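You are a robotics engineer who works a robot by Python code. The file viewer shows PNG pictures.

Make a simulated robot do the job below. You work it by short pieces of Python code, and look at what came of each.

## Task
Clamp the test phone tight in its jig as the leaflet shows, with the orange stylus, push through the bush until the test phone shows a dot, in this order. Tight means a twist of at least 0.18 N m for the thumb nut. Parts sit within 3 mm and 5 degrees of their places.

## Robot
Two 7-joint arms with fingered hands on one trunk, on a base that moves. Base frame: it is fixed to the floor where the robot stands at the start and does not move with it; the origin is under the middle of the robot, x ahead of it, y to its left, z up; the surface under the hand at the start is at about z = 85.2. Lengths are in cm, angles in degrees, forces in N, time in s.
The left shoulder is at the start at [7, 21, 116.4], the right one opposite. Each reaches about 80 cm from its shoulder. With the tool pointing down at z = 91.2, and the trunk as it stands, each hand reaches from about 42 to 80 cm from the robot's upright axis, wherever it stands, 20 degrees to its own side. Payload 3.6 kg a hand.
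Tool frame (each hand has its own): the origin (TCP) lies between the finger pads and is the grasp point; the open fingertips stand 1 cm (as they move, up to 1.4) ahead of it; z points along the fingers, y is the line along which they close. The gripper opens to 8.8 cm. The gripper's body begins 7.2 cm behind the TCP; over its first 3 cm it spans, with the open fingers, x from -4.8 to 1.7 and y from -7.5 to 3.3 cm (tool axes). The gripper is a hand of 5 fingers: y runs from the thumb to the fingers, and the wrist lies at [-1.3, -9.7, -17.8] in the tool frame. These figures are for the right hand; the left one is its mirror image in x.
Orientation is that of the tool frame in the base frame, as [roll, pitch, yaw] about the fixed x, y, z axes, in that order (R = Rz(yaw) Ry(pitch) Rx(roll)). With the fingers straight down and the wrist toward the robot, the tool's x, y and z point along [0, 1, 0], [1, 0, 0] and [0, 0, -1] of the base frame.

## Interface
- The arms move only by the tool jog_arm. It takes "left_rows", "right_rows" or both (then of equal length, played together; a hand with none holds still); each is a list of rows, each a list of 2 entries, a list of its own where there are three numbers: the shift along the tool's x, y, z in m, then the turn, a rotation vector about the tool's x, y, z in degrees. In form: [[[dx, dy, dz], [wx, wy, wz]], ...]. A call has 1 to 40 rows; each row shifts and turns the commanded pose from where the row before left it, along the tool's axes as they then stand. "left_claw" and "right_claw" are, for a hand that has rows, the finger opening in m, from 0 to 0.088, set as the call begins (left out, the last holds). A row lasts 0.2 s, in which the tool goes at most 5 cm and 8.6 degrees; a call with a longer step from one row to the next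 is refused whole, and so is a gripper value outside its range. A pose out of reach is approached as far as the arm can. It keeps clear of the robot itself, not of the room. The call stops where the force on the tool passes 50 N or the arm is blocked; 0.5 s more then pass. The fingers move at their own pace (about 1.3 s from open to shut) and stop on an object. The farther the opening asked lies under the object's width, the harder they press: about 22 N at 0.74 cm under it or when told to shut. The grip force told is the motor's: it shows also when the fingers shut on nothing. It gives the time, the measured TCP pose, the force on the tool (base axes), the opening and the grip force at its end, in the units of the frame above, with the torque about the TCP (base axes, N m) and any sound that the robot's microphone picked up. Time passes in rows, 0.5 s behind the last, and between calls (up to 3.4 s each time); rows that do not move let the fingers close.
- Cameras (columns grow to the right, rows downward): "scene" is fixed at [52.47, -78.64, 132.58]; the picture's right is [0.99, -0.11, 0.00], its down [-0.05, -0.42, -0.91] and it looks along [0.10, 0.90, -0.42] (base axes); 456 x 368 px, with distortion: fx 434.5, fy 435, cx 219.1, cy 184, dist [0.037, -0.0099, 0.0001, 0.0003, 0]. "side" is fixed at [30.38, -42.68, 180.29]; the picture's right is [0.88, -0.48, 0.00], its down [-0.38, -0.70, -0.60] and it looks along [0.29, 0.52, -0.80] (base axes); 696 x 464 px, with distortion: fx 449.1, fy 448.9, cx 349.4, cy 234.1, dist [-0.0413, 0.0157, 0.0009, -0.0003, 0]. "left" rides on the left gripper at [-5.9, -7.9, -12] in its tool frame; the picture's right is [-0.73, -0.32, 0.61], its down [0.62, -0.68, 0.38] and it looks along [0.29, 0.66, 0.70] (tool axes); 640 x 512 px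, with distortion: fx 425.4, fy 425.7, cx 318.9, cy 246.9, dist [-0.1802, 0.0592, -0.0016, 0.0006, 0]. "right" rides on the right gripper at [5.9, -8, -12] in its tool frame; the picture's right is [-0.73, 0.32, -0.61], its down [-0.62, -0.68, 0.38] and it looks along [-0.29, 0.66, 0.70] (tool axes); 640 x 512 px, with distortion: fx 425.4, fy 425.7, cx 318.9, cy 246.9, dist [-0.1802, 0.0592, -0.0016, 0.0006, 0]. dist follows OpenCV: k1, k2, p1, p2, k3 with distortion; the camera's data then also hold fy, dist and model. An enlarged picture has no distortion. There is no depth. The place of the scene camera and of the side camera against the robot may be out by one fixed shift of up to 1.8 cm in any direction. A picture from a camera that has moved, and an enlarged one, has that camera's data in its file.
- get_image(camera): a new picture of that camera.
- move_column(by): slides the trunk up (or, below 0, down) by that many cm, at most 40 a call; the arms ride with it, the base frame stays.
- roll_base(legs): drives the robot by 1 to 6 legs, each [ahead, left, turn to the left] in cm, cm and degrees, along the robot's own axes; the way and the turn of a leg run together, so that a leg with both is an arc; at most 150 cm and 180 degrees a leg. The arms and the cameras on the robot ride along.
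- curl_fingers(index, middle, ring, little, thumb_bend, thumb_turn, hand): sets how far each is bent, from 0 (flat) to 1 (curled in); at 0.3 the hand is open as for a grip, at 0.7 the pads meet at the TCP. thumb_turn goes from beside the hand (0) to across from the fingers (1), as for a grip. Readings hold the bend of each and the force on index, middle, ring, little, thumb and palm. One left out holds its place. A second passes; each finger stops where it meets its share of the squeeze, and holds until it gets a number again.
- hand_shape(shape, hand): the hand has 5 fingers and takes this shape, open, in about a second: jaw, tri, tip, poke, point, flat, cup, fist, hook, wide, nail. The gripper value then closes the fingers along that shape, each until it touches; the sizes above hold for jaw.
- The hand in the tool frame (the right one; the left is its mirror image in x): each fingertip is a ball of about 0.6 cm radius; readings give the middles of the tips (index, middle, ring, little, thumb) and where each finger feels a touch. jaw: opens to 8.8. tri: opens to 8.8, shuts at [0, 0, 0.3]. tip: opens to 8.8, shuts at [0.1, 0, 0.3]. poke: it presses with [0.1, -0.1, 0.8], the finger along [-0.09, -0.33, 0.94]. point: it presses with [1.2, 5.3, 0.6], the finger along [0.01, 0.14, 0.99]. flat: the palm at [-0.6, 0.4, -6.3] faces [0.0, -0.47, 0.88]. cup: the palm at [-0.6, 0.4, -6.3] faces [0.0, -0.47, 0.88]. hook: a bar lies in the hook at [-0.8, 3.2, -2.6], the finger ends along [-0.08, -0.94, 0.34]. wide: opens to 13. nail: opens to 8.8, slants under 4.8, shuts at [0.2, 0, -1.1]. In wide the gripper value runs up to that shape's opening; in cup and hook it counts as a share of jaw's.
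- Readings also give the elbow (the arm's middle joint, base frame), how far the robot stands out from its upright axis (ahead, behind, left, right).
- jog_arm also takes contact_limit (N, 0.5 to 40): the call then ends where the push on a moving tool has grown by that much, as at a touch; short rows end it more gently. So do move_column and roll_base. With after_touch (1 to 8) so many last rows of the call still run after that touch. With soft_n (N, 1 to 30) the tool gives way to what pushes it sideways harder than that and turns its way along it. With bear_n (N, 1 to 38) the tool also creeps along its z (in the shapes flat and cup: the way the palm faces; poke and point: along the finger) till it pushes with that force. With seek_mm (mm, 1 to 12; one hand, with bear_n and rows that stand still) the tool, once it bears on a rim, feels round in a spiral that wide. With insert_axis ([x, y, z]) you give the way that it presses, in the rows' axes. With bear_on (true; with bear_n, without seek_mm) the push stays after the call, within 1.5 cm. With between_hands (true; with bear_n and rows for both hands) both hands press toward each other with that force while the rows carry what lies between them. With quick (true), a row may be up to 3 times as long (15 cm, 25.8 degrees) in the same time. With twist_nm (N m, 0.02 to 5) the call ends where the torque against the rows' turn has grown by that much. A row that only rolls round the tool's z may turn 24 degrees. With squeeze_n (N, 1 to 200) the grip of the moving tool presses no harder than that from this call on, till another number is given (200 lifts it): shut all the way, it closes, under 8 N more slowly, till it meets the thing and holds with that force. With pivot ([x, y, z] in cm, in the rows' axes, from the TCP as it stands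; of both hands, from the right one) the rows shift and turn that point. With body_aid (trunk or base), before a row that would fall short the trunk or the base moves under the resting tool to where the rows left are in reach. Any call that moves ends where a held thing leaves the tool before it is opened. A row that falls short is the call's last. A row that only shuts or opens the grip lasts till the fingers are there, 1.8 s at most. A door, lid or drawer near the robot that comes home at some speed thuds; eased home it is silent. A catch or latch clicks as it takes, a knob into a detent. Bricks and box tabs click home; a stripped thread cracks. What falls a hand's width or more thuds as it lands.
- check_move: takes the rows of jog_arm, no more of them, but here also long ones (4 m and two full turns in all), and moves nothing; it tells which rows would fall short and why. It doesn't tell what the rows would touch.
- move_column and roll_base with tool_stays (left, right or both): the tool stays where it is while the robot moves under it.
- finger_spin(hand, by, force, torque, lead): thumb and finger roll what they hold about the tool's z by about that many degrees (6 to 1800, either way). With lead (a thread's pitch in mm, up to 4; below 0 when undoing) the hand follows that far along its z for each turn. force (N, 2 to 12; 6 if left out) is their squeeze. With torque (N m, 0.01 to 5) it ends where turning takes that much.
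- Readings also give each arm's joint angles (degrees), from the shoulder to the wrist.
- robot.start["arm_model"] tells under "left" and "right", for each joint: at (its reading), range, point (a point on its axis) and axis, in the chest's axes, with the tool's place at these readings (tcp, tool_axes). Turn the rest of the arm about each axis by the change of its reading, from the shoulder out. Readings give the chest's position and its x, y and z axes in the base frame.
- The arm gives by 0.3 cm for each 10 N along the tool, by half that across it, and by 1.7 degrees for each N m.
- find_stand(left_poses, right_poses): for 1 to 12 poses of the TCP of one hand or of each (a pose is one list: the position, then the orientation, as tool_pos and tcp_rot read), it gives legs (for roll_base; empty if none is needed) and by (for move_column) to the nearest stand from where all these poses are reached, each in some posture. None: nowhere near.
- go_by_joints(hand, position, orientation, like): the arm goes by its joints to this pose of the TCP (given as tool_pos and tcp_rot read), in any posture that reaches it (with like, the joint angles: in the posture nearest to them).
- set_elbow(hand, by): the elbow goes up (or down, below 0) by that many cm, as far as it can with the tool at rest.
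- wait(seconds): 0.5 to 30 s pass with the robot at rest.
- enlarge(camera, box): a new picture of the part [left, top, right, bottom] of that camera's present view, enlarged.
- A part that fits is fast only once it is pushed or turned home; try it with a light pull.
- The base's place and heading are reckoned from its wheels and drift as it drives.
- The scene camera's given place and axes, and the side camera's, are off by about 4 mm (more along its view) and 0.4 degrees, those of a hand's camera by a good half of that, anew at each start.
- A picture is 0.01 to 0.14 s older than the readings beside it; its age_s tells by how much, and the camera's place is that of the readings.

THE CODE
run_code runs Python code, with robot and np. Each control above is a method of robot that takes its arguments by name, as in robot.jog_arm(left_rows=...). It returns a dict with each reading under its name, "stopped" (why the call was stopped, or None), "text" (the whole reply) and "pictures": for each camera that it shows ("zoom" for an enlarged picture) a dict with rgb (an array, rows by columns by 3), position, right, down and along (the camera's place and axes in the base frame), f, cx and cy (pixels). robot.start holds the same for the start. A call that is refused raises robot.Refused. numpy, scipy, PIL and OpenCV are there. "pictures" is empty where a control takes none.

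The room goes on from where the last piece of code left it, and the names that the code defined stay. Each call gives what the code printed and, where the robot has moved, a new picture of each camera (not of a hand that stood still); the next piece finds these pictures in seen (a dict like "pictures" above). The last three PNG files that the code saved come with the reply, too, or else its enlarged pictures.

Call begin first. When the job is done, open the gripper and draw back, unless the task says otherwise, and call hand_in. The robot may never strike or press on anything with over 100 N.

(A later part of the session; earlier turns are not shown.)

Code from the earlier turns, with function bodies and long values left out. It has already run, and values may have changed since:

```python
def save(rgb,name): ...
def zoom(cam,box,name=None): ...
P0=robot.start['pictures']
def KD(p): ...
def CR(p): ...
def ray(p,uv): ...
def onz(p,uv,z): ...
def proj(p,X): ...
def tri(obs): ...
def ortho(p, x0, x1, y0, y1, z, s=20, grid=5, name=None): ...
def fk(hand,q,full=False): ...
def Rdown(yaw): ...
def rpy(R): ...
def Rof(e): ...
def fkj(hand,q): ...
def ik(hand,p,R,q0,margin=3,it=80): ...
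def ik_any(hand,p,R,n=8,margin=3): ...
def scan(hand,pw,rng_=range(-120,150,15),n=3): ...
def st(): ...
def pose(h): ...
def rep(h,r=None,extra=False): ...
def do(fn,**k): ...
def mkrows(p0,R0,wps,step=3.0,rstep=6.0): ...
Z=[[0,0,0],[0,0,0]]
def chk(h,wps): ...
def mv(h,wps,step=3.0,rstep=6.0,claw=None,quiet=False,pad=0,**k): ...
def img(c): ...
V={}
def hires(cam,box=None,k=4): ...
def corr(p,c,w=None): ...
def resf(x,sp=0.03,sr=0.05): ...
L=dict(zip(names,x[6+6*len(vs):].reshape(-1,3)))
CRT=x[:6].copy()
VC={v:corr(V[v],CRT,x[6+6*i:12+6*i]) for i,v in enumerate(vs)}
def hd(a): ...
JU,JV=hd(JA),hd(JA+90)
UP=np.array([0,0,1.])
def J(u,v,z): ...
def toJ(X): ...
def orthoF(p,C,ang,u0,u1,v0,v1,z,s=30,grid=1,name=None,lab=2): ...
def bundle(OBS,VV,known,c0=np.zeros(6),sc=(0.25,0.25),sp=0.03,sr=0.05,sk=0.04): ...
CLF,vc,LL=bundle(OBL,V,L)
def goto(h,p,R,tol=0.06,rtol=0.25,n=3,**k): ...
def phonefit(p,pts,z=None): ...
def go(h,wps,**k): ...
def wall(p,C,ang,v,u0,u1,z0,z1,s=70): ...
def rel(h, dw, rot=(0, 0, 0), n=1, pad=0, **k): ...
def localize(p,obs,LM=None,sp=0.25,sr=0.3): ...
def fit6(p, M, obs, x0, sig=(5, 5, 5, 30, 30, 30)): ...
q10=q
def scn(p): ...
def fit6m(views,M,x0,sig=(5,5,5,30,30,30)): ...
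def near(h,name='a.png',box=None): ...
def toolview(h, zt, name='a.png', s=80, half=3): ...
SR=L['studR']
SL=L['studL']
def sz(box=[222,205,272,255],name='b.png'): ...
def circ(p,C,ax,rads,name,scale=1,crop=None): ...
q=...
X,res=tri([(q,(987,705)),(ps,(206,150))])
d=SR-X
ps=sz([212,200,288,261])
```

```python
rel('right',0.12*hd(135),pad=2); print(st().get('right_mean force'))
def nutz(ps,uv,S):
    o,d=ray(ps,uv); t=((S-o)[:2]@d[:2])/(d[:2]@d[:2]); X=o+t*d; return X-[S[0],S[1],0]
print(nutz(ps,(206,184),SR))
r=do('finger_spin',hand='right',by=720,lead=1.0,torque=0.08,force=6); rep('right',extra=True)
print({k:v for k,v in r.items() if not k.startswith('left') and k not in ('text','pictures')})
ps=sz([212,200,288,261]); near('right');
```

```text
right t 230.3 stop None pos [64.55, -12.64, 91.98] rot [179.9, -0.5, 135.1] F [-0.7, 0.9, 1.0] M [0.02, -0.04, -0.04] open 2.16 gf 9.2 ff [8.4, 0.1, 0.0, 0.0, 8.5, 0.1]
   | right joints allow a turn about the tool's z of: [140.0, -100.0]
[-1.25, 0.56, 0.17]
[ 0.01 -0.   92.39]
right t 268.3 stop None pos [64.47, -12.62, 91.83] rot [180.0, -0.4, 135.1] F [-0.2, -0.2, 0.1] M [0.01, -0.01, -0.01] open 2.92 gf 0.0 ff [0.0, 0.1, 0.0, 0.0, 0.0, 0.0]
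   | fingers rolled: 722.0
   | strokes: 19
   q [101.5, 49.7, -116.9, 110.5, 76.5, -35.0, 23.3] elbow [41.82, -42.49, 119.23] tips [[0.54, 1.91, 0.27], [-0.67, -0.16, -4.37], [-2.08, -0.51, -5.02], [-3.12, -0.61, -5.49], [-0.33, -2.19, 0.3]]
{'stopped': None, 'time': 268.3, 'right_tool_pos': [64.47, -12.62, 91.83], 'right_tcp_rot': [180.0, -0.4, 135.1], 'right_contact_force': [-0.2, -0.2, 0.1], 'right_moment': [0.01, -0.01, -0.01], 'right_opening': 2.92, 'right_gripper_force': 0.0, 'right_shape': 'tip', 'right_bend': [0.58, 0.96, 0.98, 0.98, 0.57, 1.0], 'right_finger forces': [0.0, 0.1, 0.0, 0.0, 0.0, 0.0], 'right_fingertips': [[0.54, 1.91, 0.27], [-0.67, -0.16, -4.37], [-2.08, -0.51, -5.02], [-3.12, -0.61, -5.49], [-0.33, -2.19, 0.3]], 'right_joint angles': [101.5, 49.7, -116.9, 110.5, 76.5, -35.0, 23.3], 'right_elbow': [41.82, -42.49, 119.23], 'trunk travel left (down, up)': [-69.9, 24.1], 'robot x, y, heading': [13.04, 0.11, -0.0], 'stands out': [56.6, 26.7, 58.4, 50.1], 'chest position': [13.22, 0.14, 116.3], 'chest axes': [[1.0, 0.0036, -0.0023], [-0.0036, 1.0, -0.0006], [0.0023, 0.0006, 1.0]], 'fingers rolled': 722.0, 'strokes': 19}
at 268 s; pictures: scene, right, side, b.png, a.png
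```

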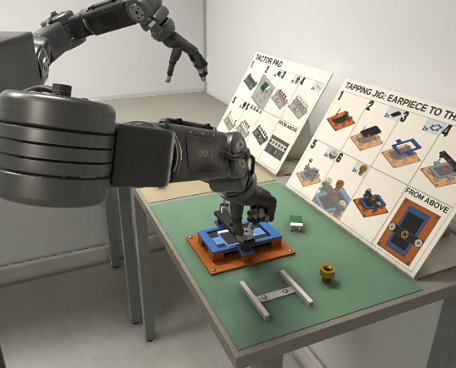

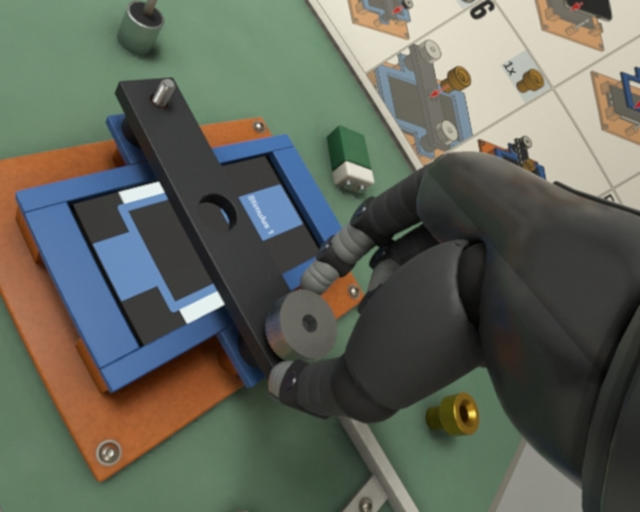

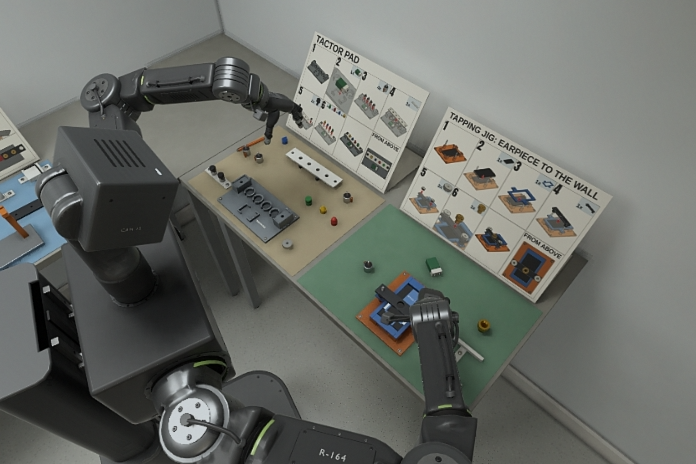

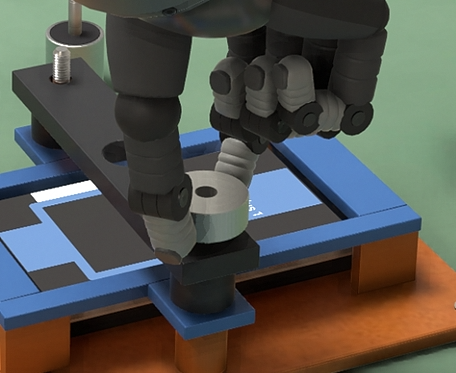

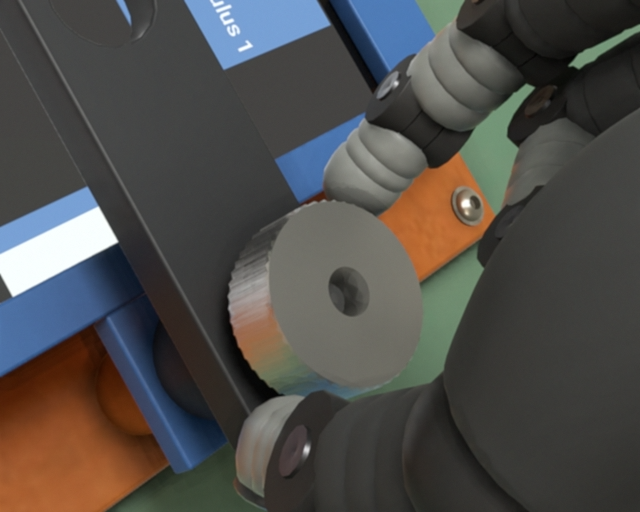

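```python
print(nutz(ps,(206,192),SR))
r=do('finger_spin',hand='right',by=720,lead=1.0,torque=0.08,force=6); rep('right',extra=True)
ps=sz([212,200,288,261]); near('right');
```

```text
[ 0.01 -0.   92.11]
right t 312.7 stop None pos [64.44, -12.67, 91.53] rot [180.0, -0.4, 135.1] F [-0.3, 0.7, 0.7] M [0.03, 0.0, -0.03] open 2.65 gf 0.0 ff [0.1, 0.0, 0.1, 0.1, 0.1, 0.0]
   | fingers rolled: 718.0
   | strokes: 21
   q [101.2, 49.6, -117.0, 110.4, 76.1, -34.8, 23.5] elbow [41.68, -42.77, 119.36] tips [[0.49, 1.91, 0.36], [-0.74, -0.17, -4.13], [-2.21, -0.52, -4.85], [-3.11, -0.67, -5.43], [-0.36, -2.1, 0.25]]
at 313 s; pictures: scene, side, b.png, a.png
```

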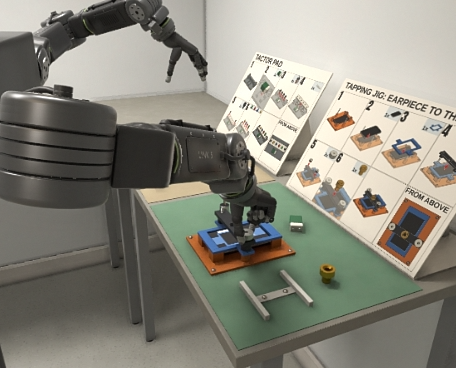

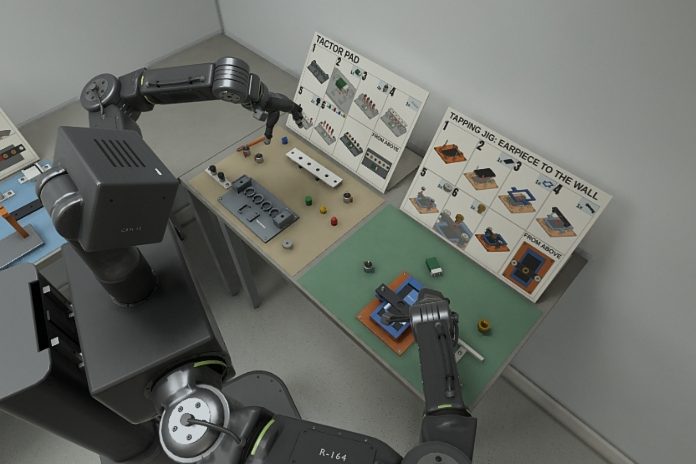

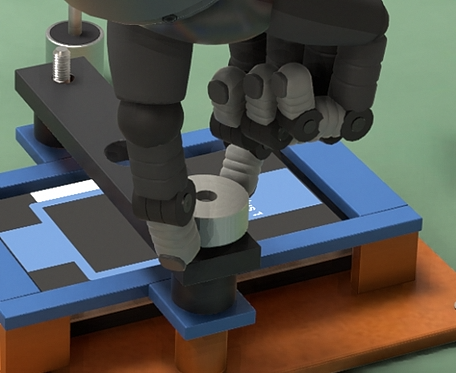

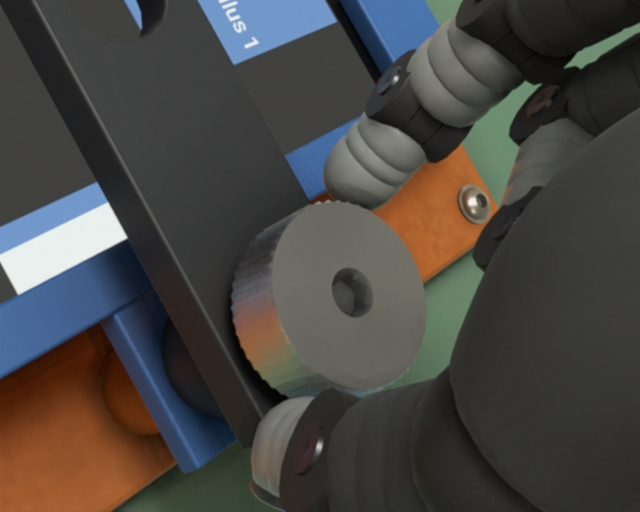

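```python
print(nutz(ps,(205,196),SR))
rel('right',0.15*UP,pad=1)
r=do('finger_spin',hand='right',by=360,lead=1.0,torque=0.08,force=7); rep('right',extra=True)
ps=sz([212,200,288,261]); near('right');
```

```text
[-0.01  0.   91.97]
right t 313.3 stop None pos [64.46, -12.54, 91.7] rot [-180.0, -0.3, 135.0] F [0.2, -0.2, -0.3] M [0.0, -0.01, 0.0] open 2.97 gf 0.1 ff [0.0, 0.0, 0.1, 0.0, 0.1, 0.1]
   | right joints allow a turn about the tool's z of: [140.0, -100.0]
right t 318.9 stop the twist at the wrist rose to the torque asked for pos [64.44, -12.5, 91.67] rot [-180.0, -0.3, 135.0] F [-0.4, 0.4, -0.2] M [0.01, -0.06, -0.01] open 3.08 gf 0.1 ff [0.0, 0.0, 0.1, 0.0, 0.0, 0.0]
   | fingers rolled: 33.0
   | strokes: 1
   | stopped: the twist at the wrist rose to the torque asked for
   q [101.3, 49.7, -116.9, 110.5, 76.2, -34.9, 23.5] elbow [41.79, -42.62, 119.33] tips [[0.03, 2.06, 0.29], [-0.76, -0.16, -4.42], [-2.0, -0.66, -4.85], [-2.98, -0.69, -5.48], [-0.02, -2.18, 0.31]]
at 319 s; pictures: scene, right, side, b.png, a.png
```

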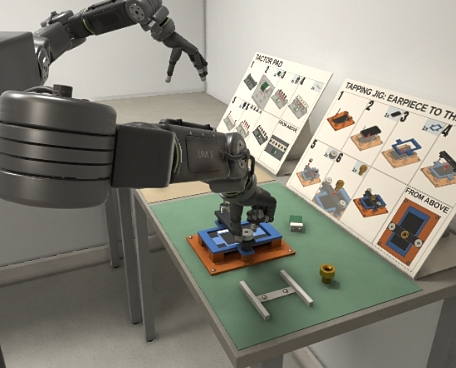

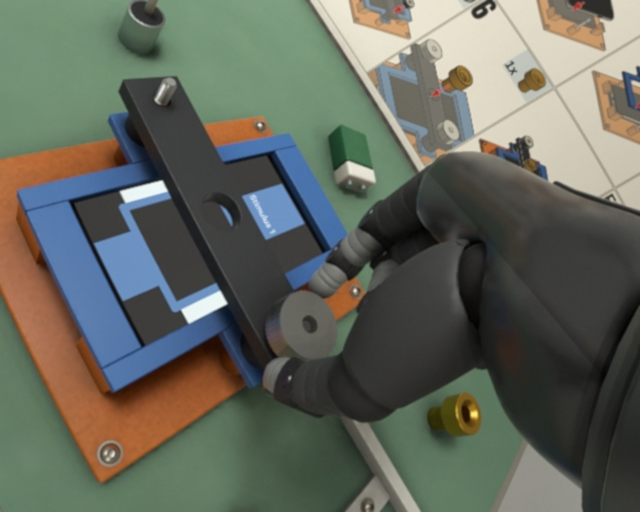

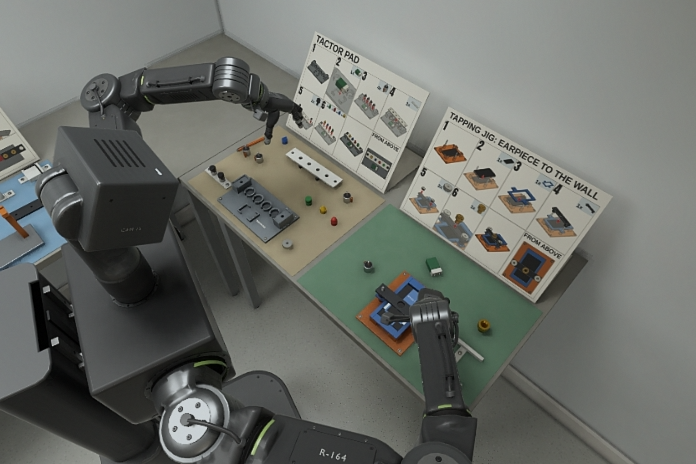

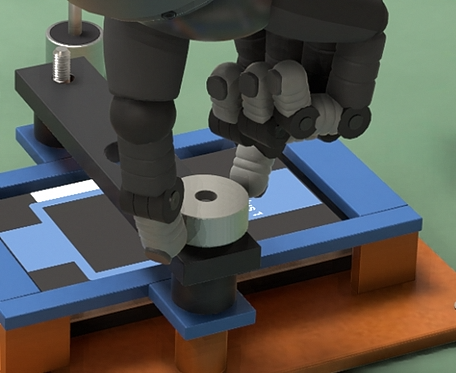

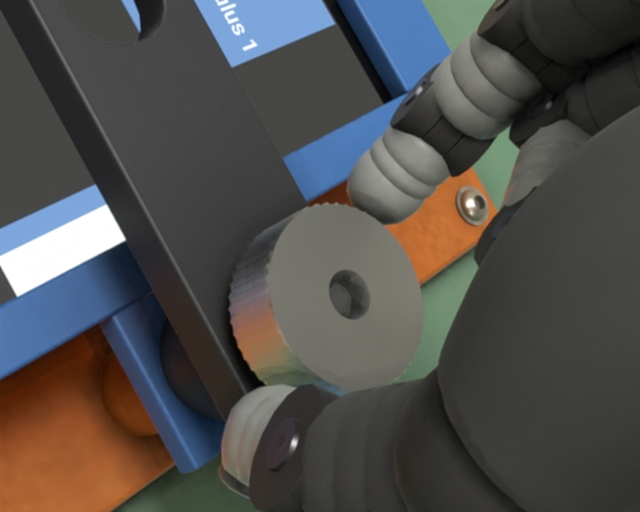

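```python
do('jog_arm',right_rows=[Z],right_claw=0.04)
rel('right',5*UP,n=8,contact_limit=4)
go('right',[([70,-24,104],Rdown(60))])
N2=(onz(VC['r2'],(965,41),86.7)+onz(q10,(1026,42),86.7))/2; print(N2,onz(corr(P0['left'],CLF),(617,283),86.7))
N2=onz(corr(P0['left'],CLF),(617,283),86.7)
r=do('hand_shape',shape='tip',hand='left'); r=do('jog_arm',left_rows=[Z],left_claw=0.042)
for a in (-50,-65,-80):
    print(a); chk('left',[([58,28,106],Rdown(-20)),([N2[0],N2[1],98],Rdown(a)),([N2[0],N2[1],86.5],Rdown(a)),([N2[0],N2[1],97],Rdown(a)),(SL+4*UP,Rdown(-40)),(SL,Rdown(-40))])
```

```text
right t 322.1 stop None pos [64.44, -12.5, 96.81] rot [180.0, -0.5, 135.0] F [0.2, -0.1, 0.9] M [-0.04, -0.02, 0.02] open 4.02 gf 0.0 ff [0.1, 0.0, 0.0, 0.1, 0.1, 0.1]
   | right joints allow a turn about the tool's z of: [140.0, -90.0]
right t 323.7 stop None pos [69.95, -24.09, 103.93] rot [179.8, 0.3, 150.1] F [0.5, -0.1, -0.5] M [-0.01, 0.01, 0.02] open 4.0 gf 0.1 ff [0.1, 0.1, 0.1, 0.0, 0.0, 0.0]
   | right joints allow a turn about the tool's z of: [140.0, -30.0]
   err [-0.05 -0.09 -0.07] [ 0.02 -0.36  0.1 ]
[47.84 22.64 86.7 ] [47.75 22.77 86.7 ]
-50
every row is in reach
left fingertips at the last pose, as now bent (base frame): [[62.9, -3.9, 91.4], [61.1, -1.5, 95.7], [61.8, -0.3, 96.4], [62.4, 0.6, 96.9], [58.8, -0.5, 91.4]]
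-65
every row is in reach
left fingertips at the last pose, as now bent (base frame): [[62.9, -4.0, 91.4], [61.1, -1.6, 95.7], [61.8, -0.3, 96.4], [62.4, 0.5, 96.9], [58.8, -0.5, 91.4]]
-80
every row is in reach
left fingertips at the last pose, as now bent (base frame): [[62.9, -3.9, 91.4], [61.2, -1.5, 95.7], [61.8, -0.3, 96.4], [62.4, 0.6, 96.9], [58.8, -0.5, 91.4]]
at 327 s; pictures: scene, right, left, side
```

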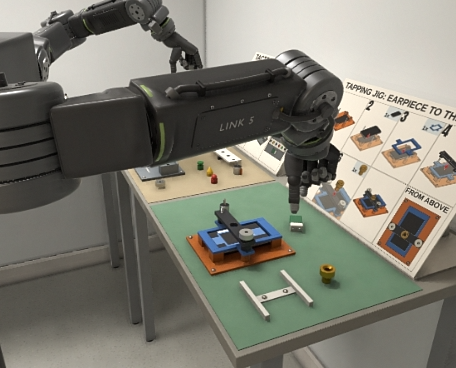

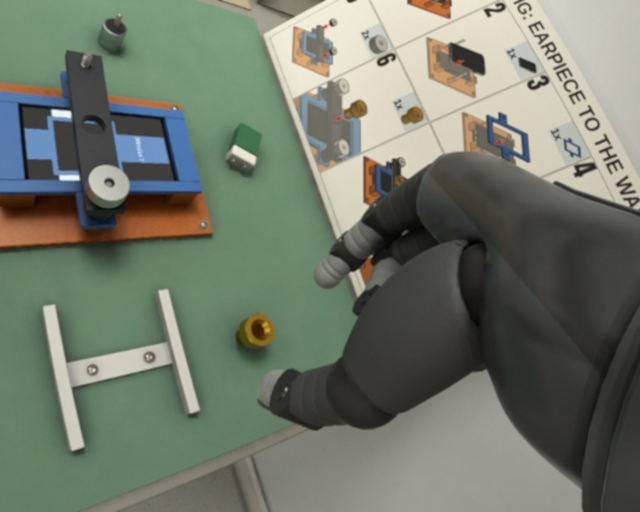

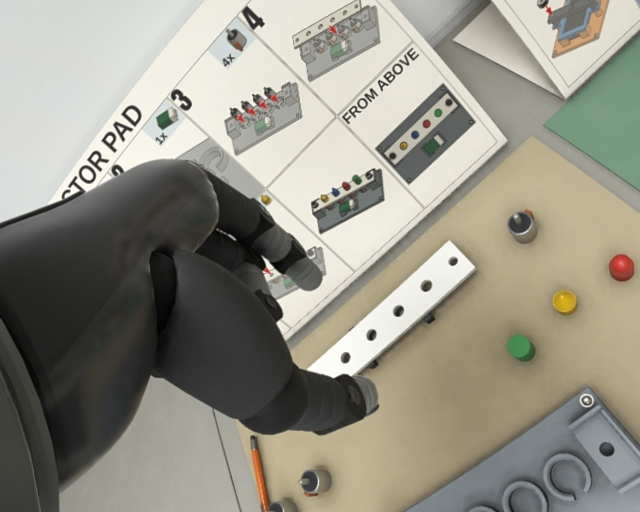

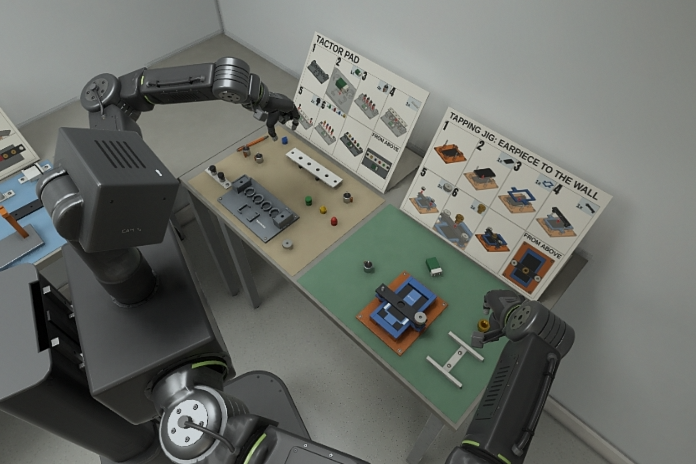

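```python
NY2=-65; N2=np.array([47.8,22.7,86.7])
go('left',[([58,28,106],Rdown(-20)),([N2[0],N2[1],98],Rdown(NY2))])
goto('left',[N2[0],N2[1],89.5],Rdown(NY2),step=1,n=1); rep('left',extra=True)
p=corr(hires('left',[220,230,490,480],k=3),CLF)
orthoF(p,N2,NY2,-4,4,-4,4,86.71,s=60,grid=0.5,lab=1,name='a.png');
```

```text
left t 330.3 stop None pos [47.55, 22.69, 97.98] rot [179.9, 0.1, 25.0] F [0.2, -0.7, -0.4] M [-0.02, 0.02, 0.02] open 4.14 gf 0.1 ff [0.0, 0.0, 0.1, 0.0, 0.1, 0.1]
   | left joints allow a turn about the tool's z of: [110.0, -10.0]
   err [-0.25 -0.01 -0.02] [-0.13  0.05  0.  ]
left t 333.3 stop None pos [47.81, 22.74, 89.54] rot [-179.9, -0.4, 24.9] F [0.1, 0.8, -0.1] M [0.01, 0.01, 0.02] open 4.14 gf 0.1 ff [0.1, 0.1, 0.0, 0.0, 0.1, 0.1]
   | left joints allow a turn about the tool's z of: [190.0, -20.0]
   err [0.01 0.04 0.04] [ 0.26 -0.32 -0.1 ]
left t 333.3 stop None pos [47.81, 22.74, 89.54] rot [-179.9, -0.4, 24.9] F [0.1, 0.8, -0.1] M [0.01, 0.01, 0.02] open 4.14 gf 0.1 ff [0.1, 0.1, 0.0, 0.0, 0.1, 0.1]
   | left joints allow a turn about the tool's z of: [190.0, -20.0]
   q [113.8, 85.8, -134.0, 135.1, 89.8, -39.3, -22.6] elbow [24.44, 51.58, 115.65] tips [[-0.02, 2.6, 0.31], [0.66, -0.26, -3.97], [2.08, -0.54, -4.73], [3.06, -0.77, -5.21], [0.02, -2.76, 0.27]]
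at 333 s; pictures: scene, left, side, a.png
```

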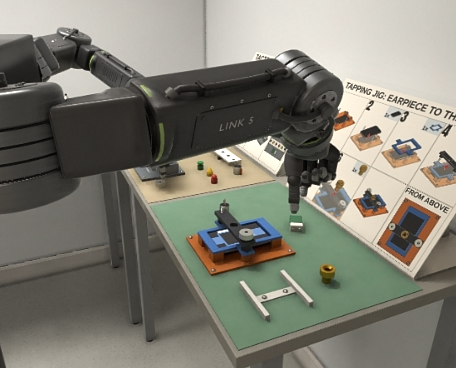

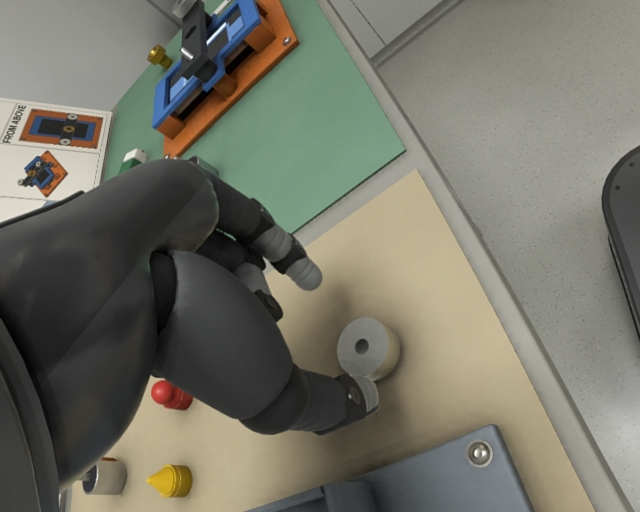

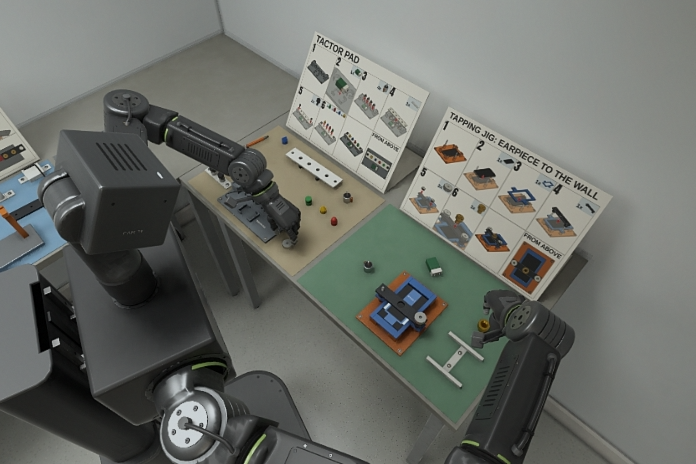

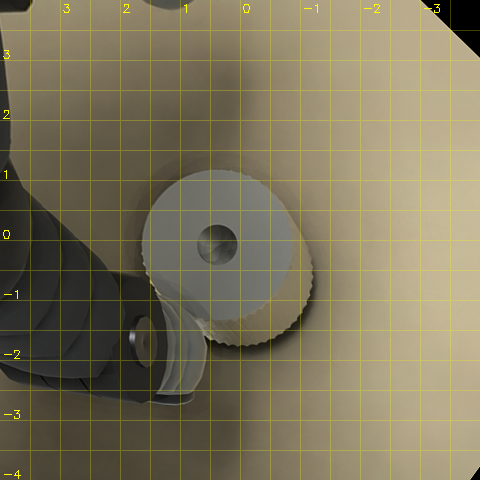

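```python
g=N2-0.07*hd(NY2)+0.38*hd(NY2+90)
goto('left',[g[0],g[1],86.5],Rdown(NY2),step=0.4,contact_limit=3,n=2); rep('left',extra=True)
toolview('left',pose('left')[0][2]-86.71); zoom('side',[262,215,322,265],'b.png');
```

```text
left t 337.0 stop None pos [48.17, 23.02, 86.58] rot [-179.6, 0.4, 24.8] F [-0.9, 0.4, 0.5] M [0.03, 0.0, -0.01] open 4.14 gf 0.0 ff [0.0, 0.0, 0.1, 0.0, 0.0, 0.0]
   | left joints allow a turn about the tool's z of: [190.0, -30.0]
   err [0.06 0.1  0.08] [ 0.19  0.53 -0.2 ]
left t 337.0 stop None pos [48.17, 23.02, 86.58] rot [-179.6, 0.4, 24.8] F [-0.9, 0.4, 0.5] M [0.03, 0.0, -0.01] open 4.14 gf 0.0 ff [0.0, 0.0, 0.1, 0.0, 0.0, 0.0]
   | left joints allow a turn about the tool's z of: [190.0, -30.0]
   q [109.7, 83.7, -134.0, 132.4, 89.9, -35.9, -24.6] elbow [25.39, 51.34, 114.47] tips [[-0.02, 2.6, 0.31], [0.66, -0.26, -3.97], [2.08, -0.54, -4.73], [3.06, -0.77, -5.21], [0.02, -2.76, 0.27]]
at 337 s; pictures: scene, left, side, a.png, b.png
```

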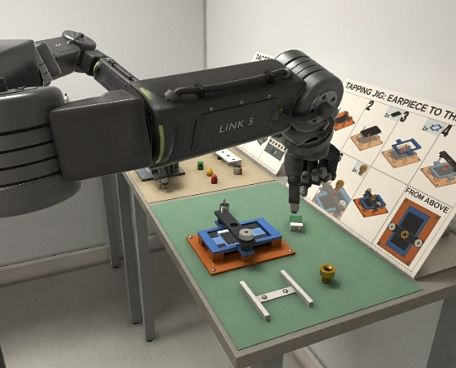

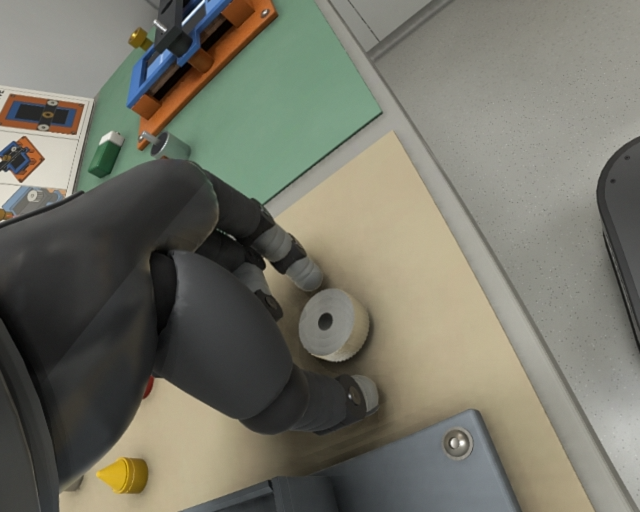

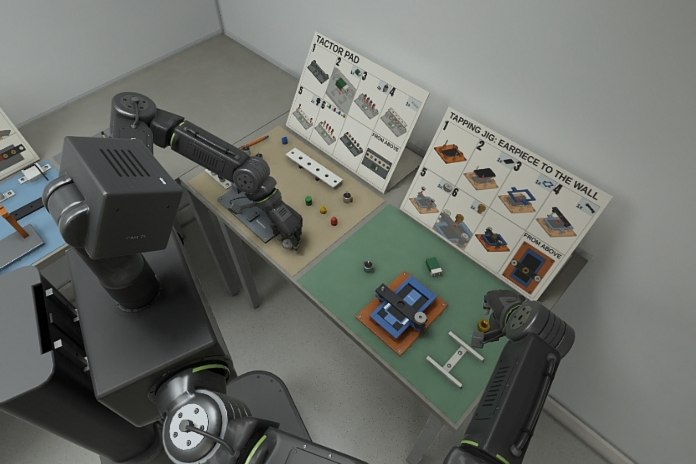

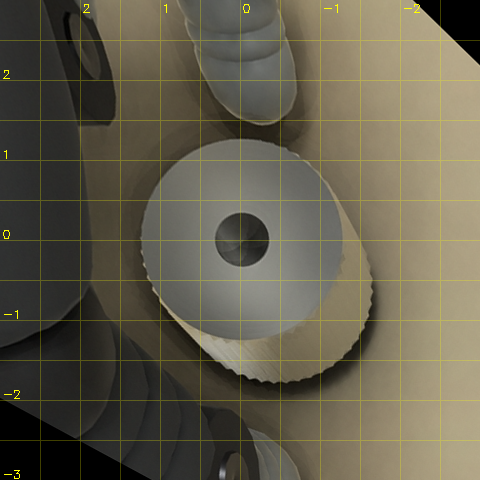

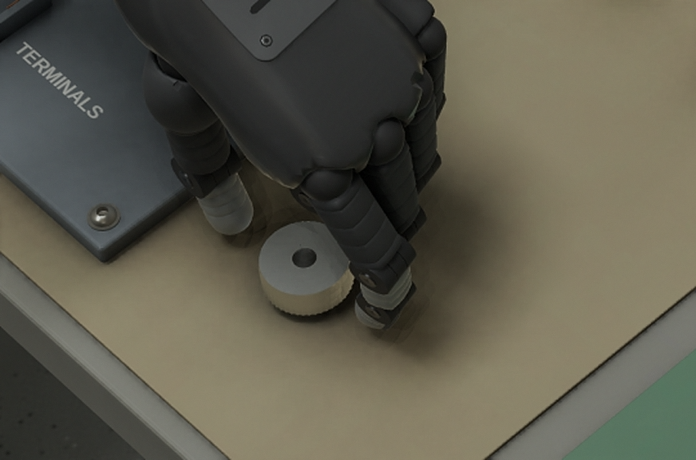

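```python
rel('left',-0.13*hd(NY2+90)-0.1*UP,pad=1)
r=do('jog_arm',left_rows=[Z],left_claw=0.012,squeeze_n=9); rep('left',extra=True)
r=do('jog_arm',left_rows=[Z]*2); print(r.get('left_touch')); GP=pose('left')[0]
rel('left',2*UP,n=5,pad=2); print(st().get('left_touch'))
toolview('left',GP[2]-86.71)
if st()['left_opening']>1.6 and st()['left_finger forces'][0]>4:
    p,R=pose('left'); NYL=-40
    go('left',[([p[0],p[1],96.5],R),([SL[0],SL[1],96.5],Rdown(NYL))],step=2,rstep=4)
    goto('left',[SL[0],SL[1],93.5],Rdown(NYL),step=0.6,n=1); rep('left',extra=True)
    ps=sz([192,180,268,241]); pr=corr(zoom('right',[30,0,160,104]),CRT); save(pr['rgb'],'c.png')
```

```text
left t 337.6 stop None pos [48.15, 23.01, 86.55] rot [-179.6, 0.3, 24.8] F [-0.4, 0.6, -0.7] M [-0.01, -0.05, -0.01] open 4.14 gf 0.1 ff [0.1, 0.0, 0.0, 0.0, 0.0, 0.1]
   | left joints allow a turn about the tool's z of: [190.0, -30.0]
left t 339.1 stop None pos [48.12, 23.01, 86.51] rot [-179.6, 0.4, 24.8] F [-0.5, -0.2, 0.3] M [0.01, 0.03, 0.03] open 2.25 gf 9.1 ff [7.6, 0.0, 0.0, 0.0, 7.6, 0.1]
   | left joints allow a turn about the tool's z of: [190.0, -30.0]
   q [110.0, 84.2, -133.4, 133.0, 90.0, -36.8, -24.2] elbow [25.58, 51.36, 114.09] tips [[0.01, 1.54, 0.27], [0.74, -0.25, -4.69], [2.12, -0.53, -5.18], [2.98, -0.7, -5.59], [0.05, -1.69, 0.2]]
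[[0.04, 1.33, 0.31], None, None, None, [-0.08, -1.19, 0.22]]
left t 341.1 stop None pos [48.16, 22.92, 88.4] rot [-179.6, 0.4, 24.8] F [-0.1, 0.4, 0.2] M [0.0, 0.02, 0.0] open 2.21 gf 9.0 ff [7.3, 0.1, 0.0, 0.1, 7.4, 0.1]
   | left joints allow a turn about the tool's z of: [190.0, -30.0]
[[0.02, 1.32, 0.25], None, None, None, [-0.15, -1.17, 0.18]]
left t 346.5 stop None pos [60.88, -2.34, 96.55] rot [179.5, 0.0, 49.9] F [0.0, 0.7, 0.1] M [-0.01, -0.03, -0.01] open 2.18 gf 8.9 ff [7.3, 0.0, 0.0, 0.0, 7.3, 0.0]
   | left joints allow a turn about the tool's z of: [110.0, -110.0]
   err [-0.12 -0.04  0.05] [-0.32 -0.38 -0.1 ]
left t 348.4 stop None pos [61.04, -2.28, 93.54] rot [179.9, 0.0, 49.9] F [0.0, 0.8, 0.3] M [-0.02, 0.0, -0.01] open 2.18 gf 9.0 ff [7.2, 0.0, 0.0, 0.0, 7.2, 0.1]
   | left joints allow a turn about the tool's z of: [110.0, -120.0]
   err [0.04 0.02 0.04] [-0.06 -0.08 -0.1 ]
left t 348.4 stop None pos [61.04, -2.28, 93.54] rot [179.9, 0.0, 49.9] F [0.0, 0.8, 0.3] M [-0.02, 0.0, -0.01] open 2.18 gf 9.0 ff [7.2, 0.0, 0.0, 0.0, 7.2, 0.1]
   | left joints allow a turn about the tool's z of: [110.0, -120.0]
   q [98.6, 26.8, -108.4, 112.5, 58.4, -50.2, 60.2] elbow [48.44, 32.74, 119.57] tips [[0.01, 1.54, 0.27], [0.74, -0.24, -4.89], [2.09, -0.42, -5.5], [3.11, -0.46, -5.86], [-0.12, -1.66, 0.25]]
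at 348 s; pictures: scene, left, side, a.png, b.png, c.png
```

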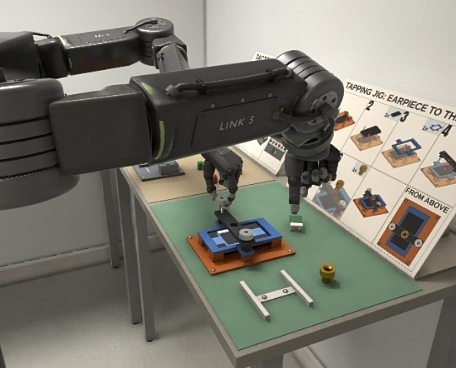

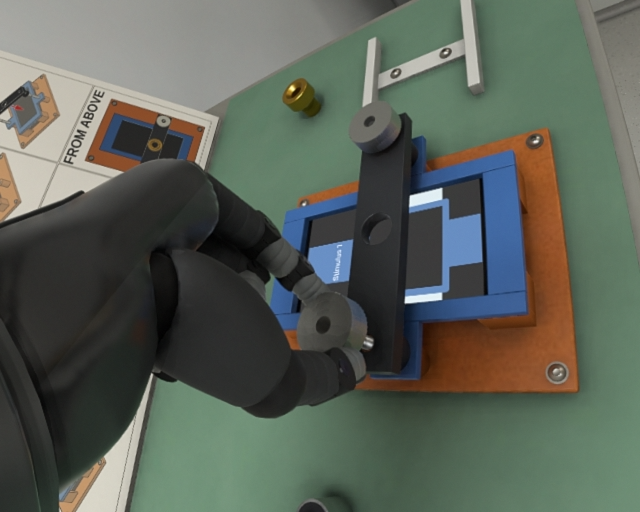

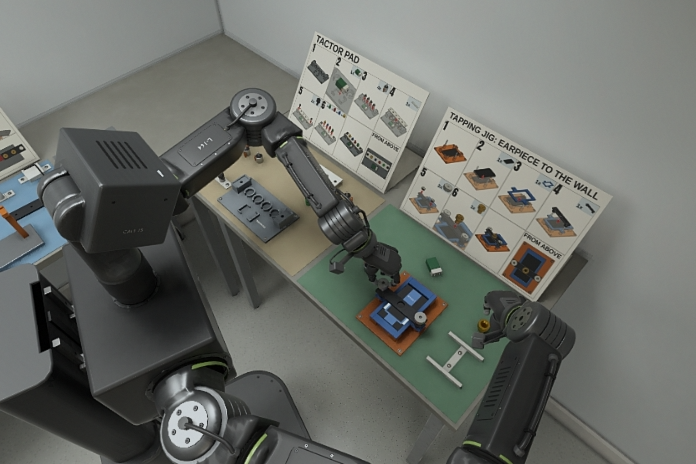

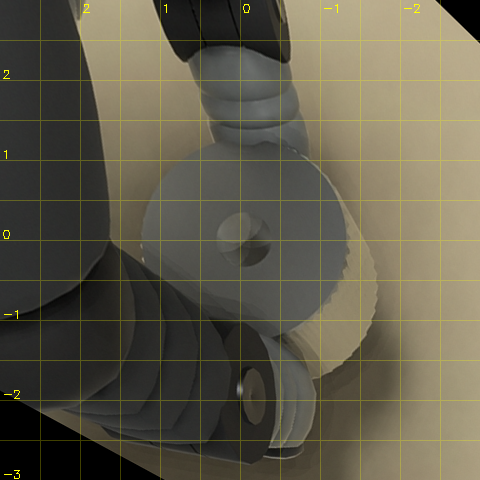

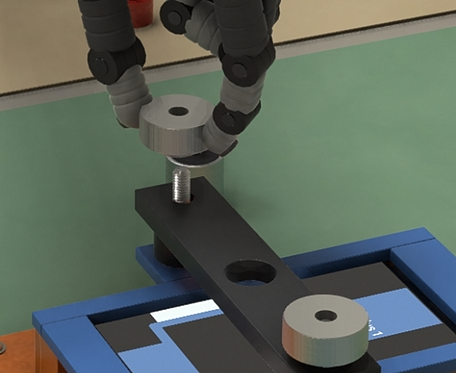

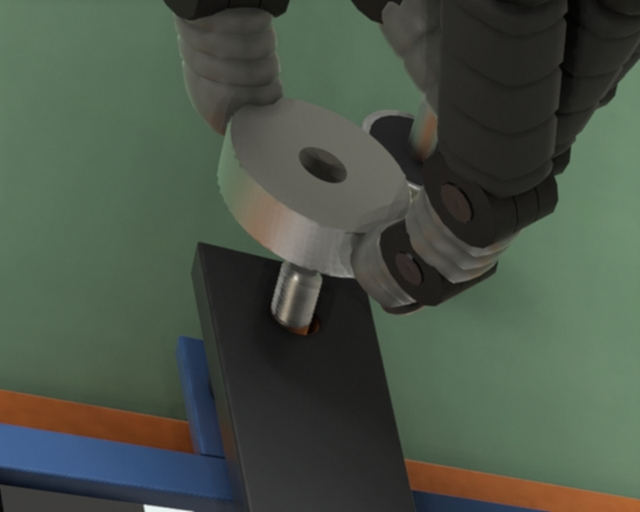

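```python
V['l4']=hires('left',[240,60,620,440],k=3); VC['l4']=corr(V['l4'],CLF); save(V['l4']['rgb'],'a.png'); print(proj(ps,SL))
```

```text
[[180.73 169.25]]
at 348 s; pictures: a.png
```

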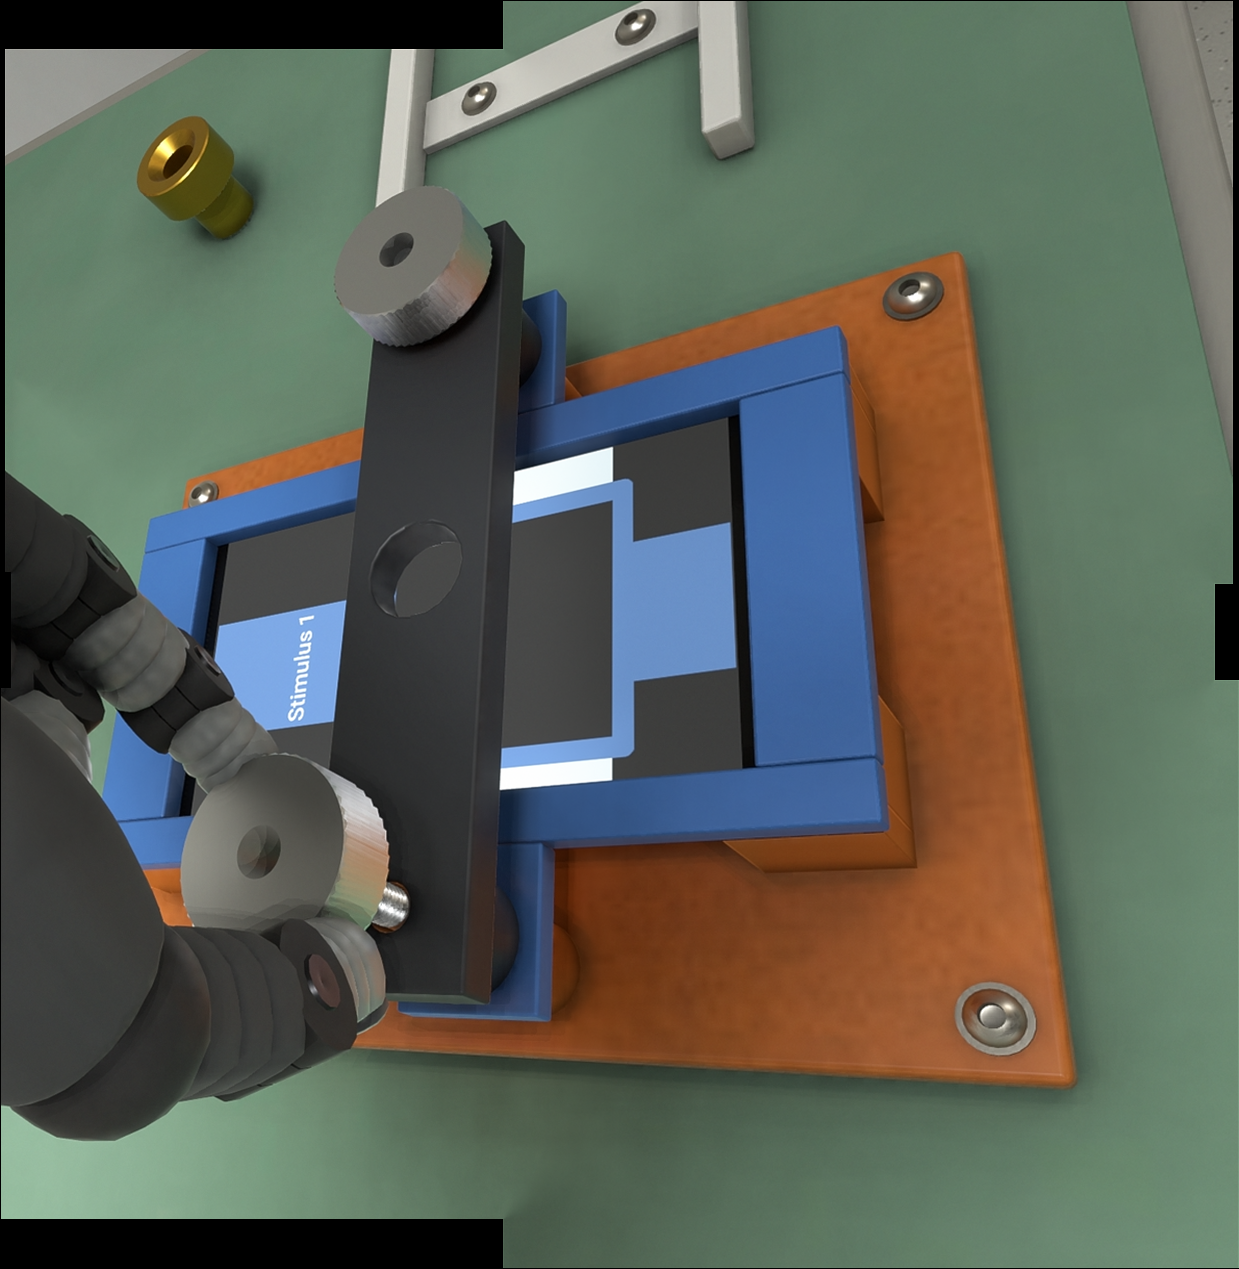

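```python
L['nutR']=np.array([SR[0],SR[1],91.97])
q=localize(VC['l4'],dict(p_bBL=(736,667),p_bBR=(730,523),p_sqBL=(612,737),p_sqBR=(612,501),scrFR=(203,495),scrNR=(913,296),scrNL=(995,1018),nutR=(396,249),standF=(478,98),standN=(635,27),bush=(173,155)))
X,res=tri([(q,(259,852)),(ps,(178,111))]); print(toJ(X),res)
print('stud base seen at',toJ(onz(q,(391,906),90.56)))
circ(q,X,UP,[(1.26,0),(0.34,0),(1.26,-1.0)],'a.png',2,320); circ(ps,X,UP,[(1.26,0),(0.34,0),(1.26,-1.0)],'b.png',3,250);
```

```text
cam shift (jig axes) [-0.07  0.    0.08] rot [-0.09 -0.09  0.37] px [ 0.41  1.62  0.55  1.46 -0.99  1.74  0.95  2.93 -1.23  1.55 -1.21 -3.33  0.25 -3.19 -0.32 -2.34  1.1   0.04  1.14  1.47 -0.76 -1.08]
[-1.39  5.51 93.85] [0.03 0.03]
stud base seen at [-1.3   5.43 90.56]
at 348 s; pictures: a.png, b.png
```

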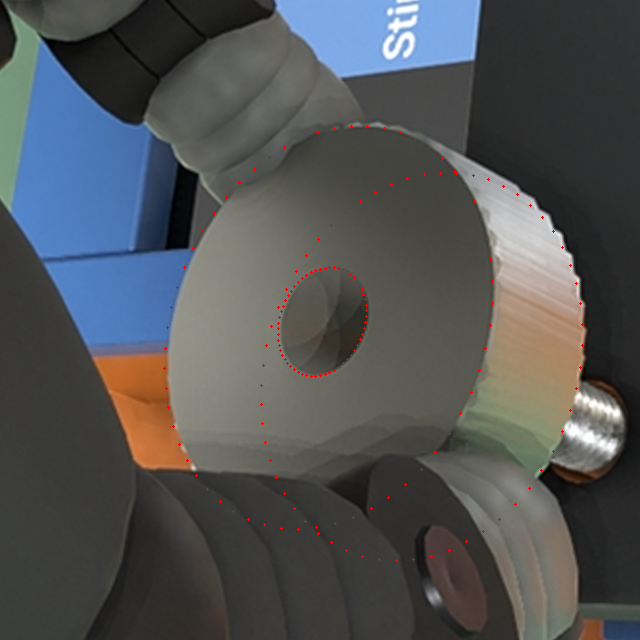

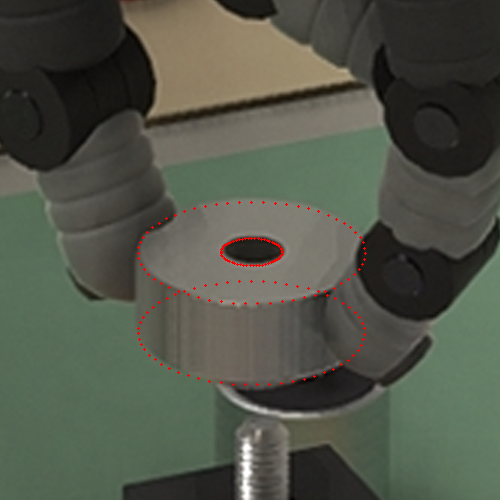

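```python
rel('left',0.09*JU-0.1*JV-0.4*UP,n=3,pad=1,contact_limit=2.5)
rel('left',-1.3*UP,n=12,contact_limit=2.5); rep('left',extra=True)
r=do('jog_arm',left_rows=[Z]*4); print(r['left_mean force'])
ps=sz([192,180,268,241]); near('left');
```

```text
left t 349.5 stop None pos [61.18, -2.27, 93.28] rot [179.9, 0.1, 49.9] F [0.3, -1.1, 0.9] M [-0.01, -0.04, -0.01] open 2.18 gf 8.7 ff [7.2, 0.0, 0.0, 0.0, 7.3, 0.0]
   | left joints allow a turn about the tool's z of: [110.0, -120.0]
left t 352.6 stop stopped in row 12 (left hand): the force on the tool changed by as much as was asked; the commanded pose now lies on the row's line, as far along as the tool got pos [61.18, -2.35, 91.98] rot [179.9, 0.1, 49.9] F [0.0, -0.9, 0.9] M [-0.01, 0.05, 0.03] open 2.23 gf 9.0 ff [8.0, 0.1, 0.0, 0.0, 7.7, 0.0]
   | left joints allow a turn about the tool's z of: [110.0, -120.0]
   | stopped in row 12 (left hand): the force on the tool changed by as much as was asked; the commanded pose now lies on the row's line, as far along as the tool got
left t 352.6 stop stopped in row 12 (left hand): the force on the tool changed by as much as was asked; the commanded pose now lies on the row's line, as far along as the tool got pos [61.18, -2.35, 91.98] rot [179.9, 0.1, 49.9] F [0.0, -0.9, 0.9] M [-0.01, 0.05, 0.03] open 2.23 gf 9.0 ff [8.0, 0.1, 0.0, 0.0, 7.7, 0.0]
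   | left joints allow a turn about the tool's z of: [110.0, -120.0]
   | stopped in row 12 (left hand): the force on the tool changed by as much as was asked; the commanded pose now lies on the row's line, as far along as the tool got
   q [96.4, 26.4, -108.8, 111.6, 55.9, -49.6, 60.8] elbow [48.44, 32.42, 118.63] tips [[-0.12, 1.55, 0.26], [0.74, -0.24, -4.89], [2.09, -0.42, -5.5], [3.11, -0.46, -5.86], [-0.01, -1.67, 0.23]]
[0.32, 0.14, 0.54]
at 354 s; pictures: scene, left, side, b.png, a.png
```

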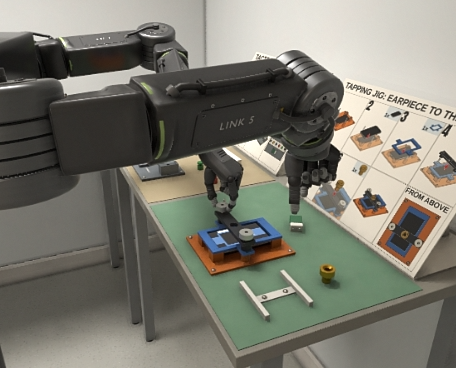

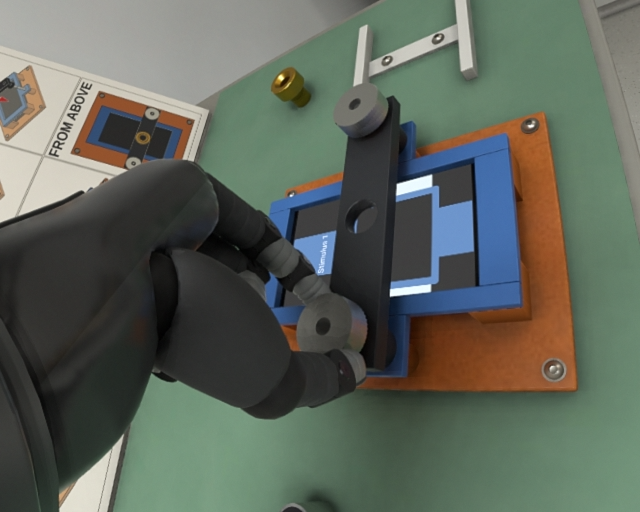

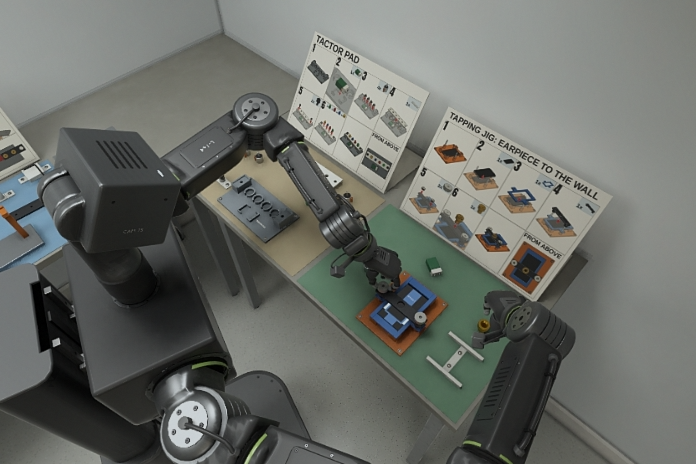

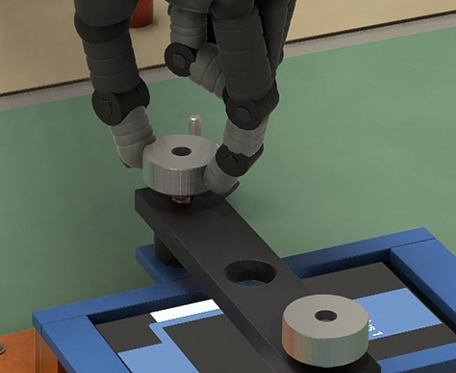

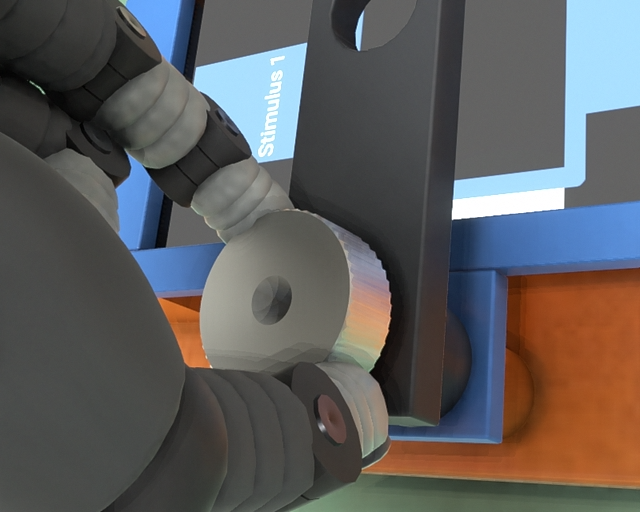

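```python
print(nutz(ps,(181,151),SL))
r=do('finger_spin',hand='left',by=900,lead=1.0,torque=0.08,force=7); rep('left',extra=True)
ps=sz([192,180,268,241]); near('left');
```

```text
[ 0.01 -0.   92.42]
left t 401.2 stop None pos [61.15, -2.28, 91.7] rot [179.9, 0.1, 49.9] F [0.4, 1.0, -0.4] M [0.02, 0.0, -0.02] open 2.99 gf 0.0 ff [0.0, 0.1, 0.1, 0.0, 0.0, 0.0]
   | fingers rolled: 898.0
   | strokes: 24
   q [96.0, 26.4, -108.9, 111.5, 55.4, -49.5, 61.0] elbow [48.68, 32.5, 118.38] tips [[-0.14, 1.96, 0.33], [0.68, -0.3, -4.32], [2.11, -0.54, -4.93], [3.09, -0.56, -5.5], [0.06, -2.25, 0.32]]
at 401 s; pictures: scene, left, side, b.png, a.png
```

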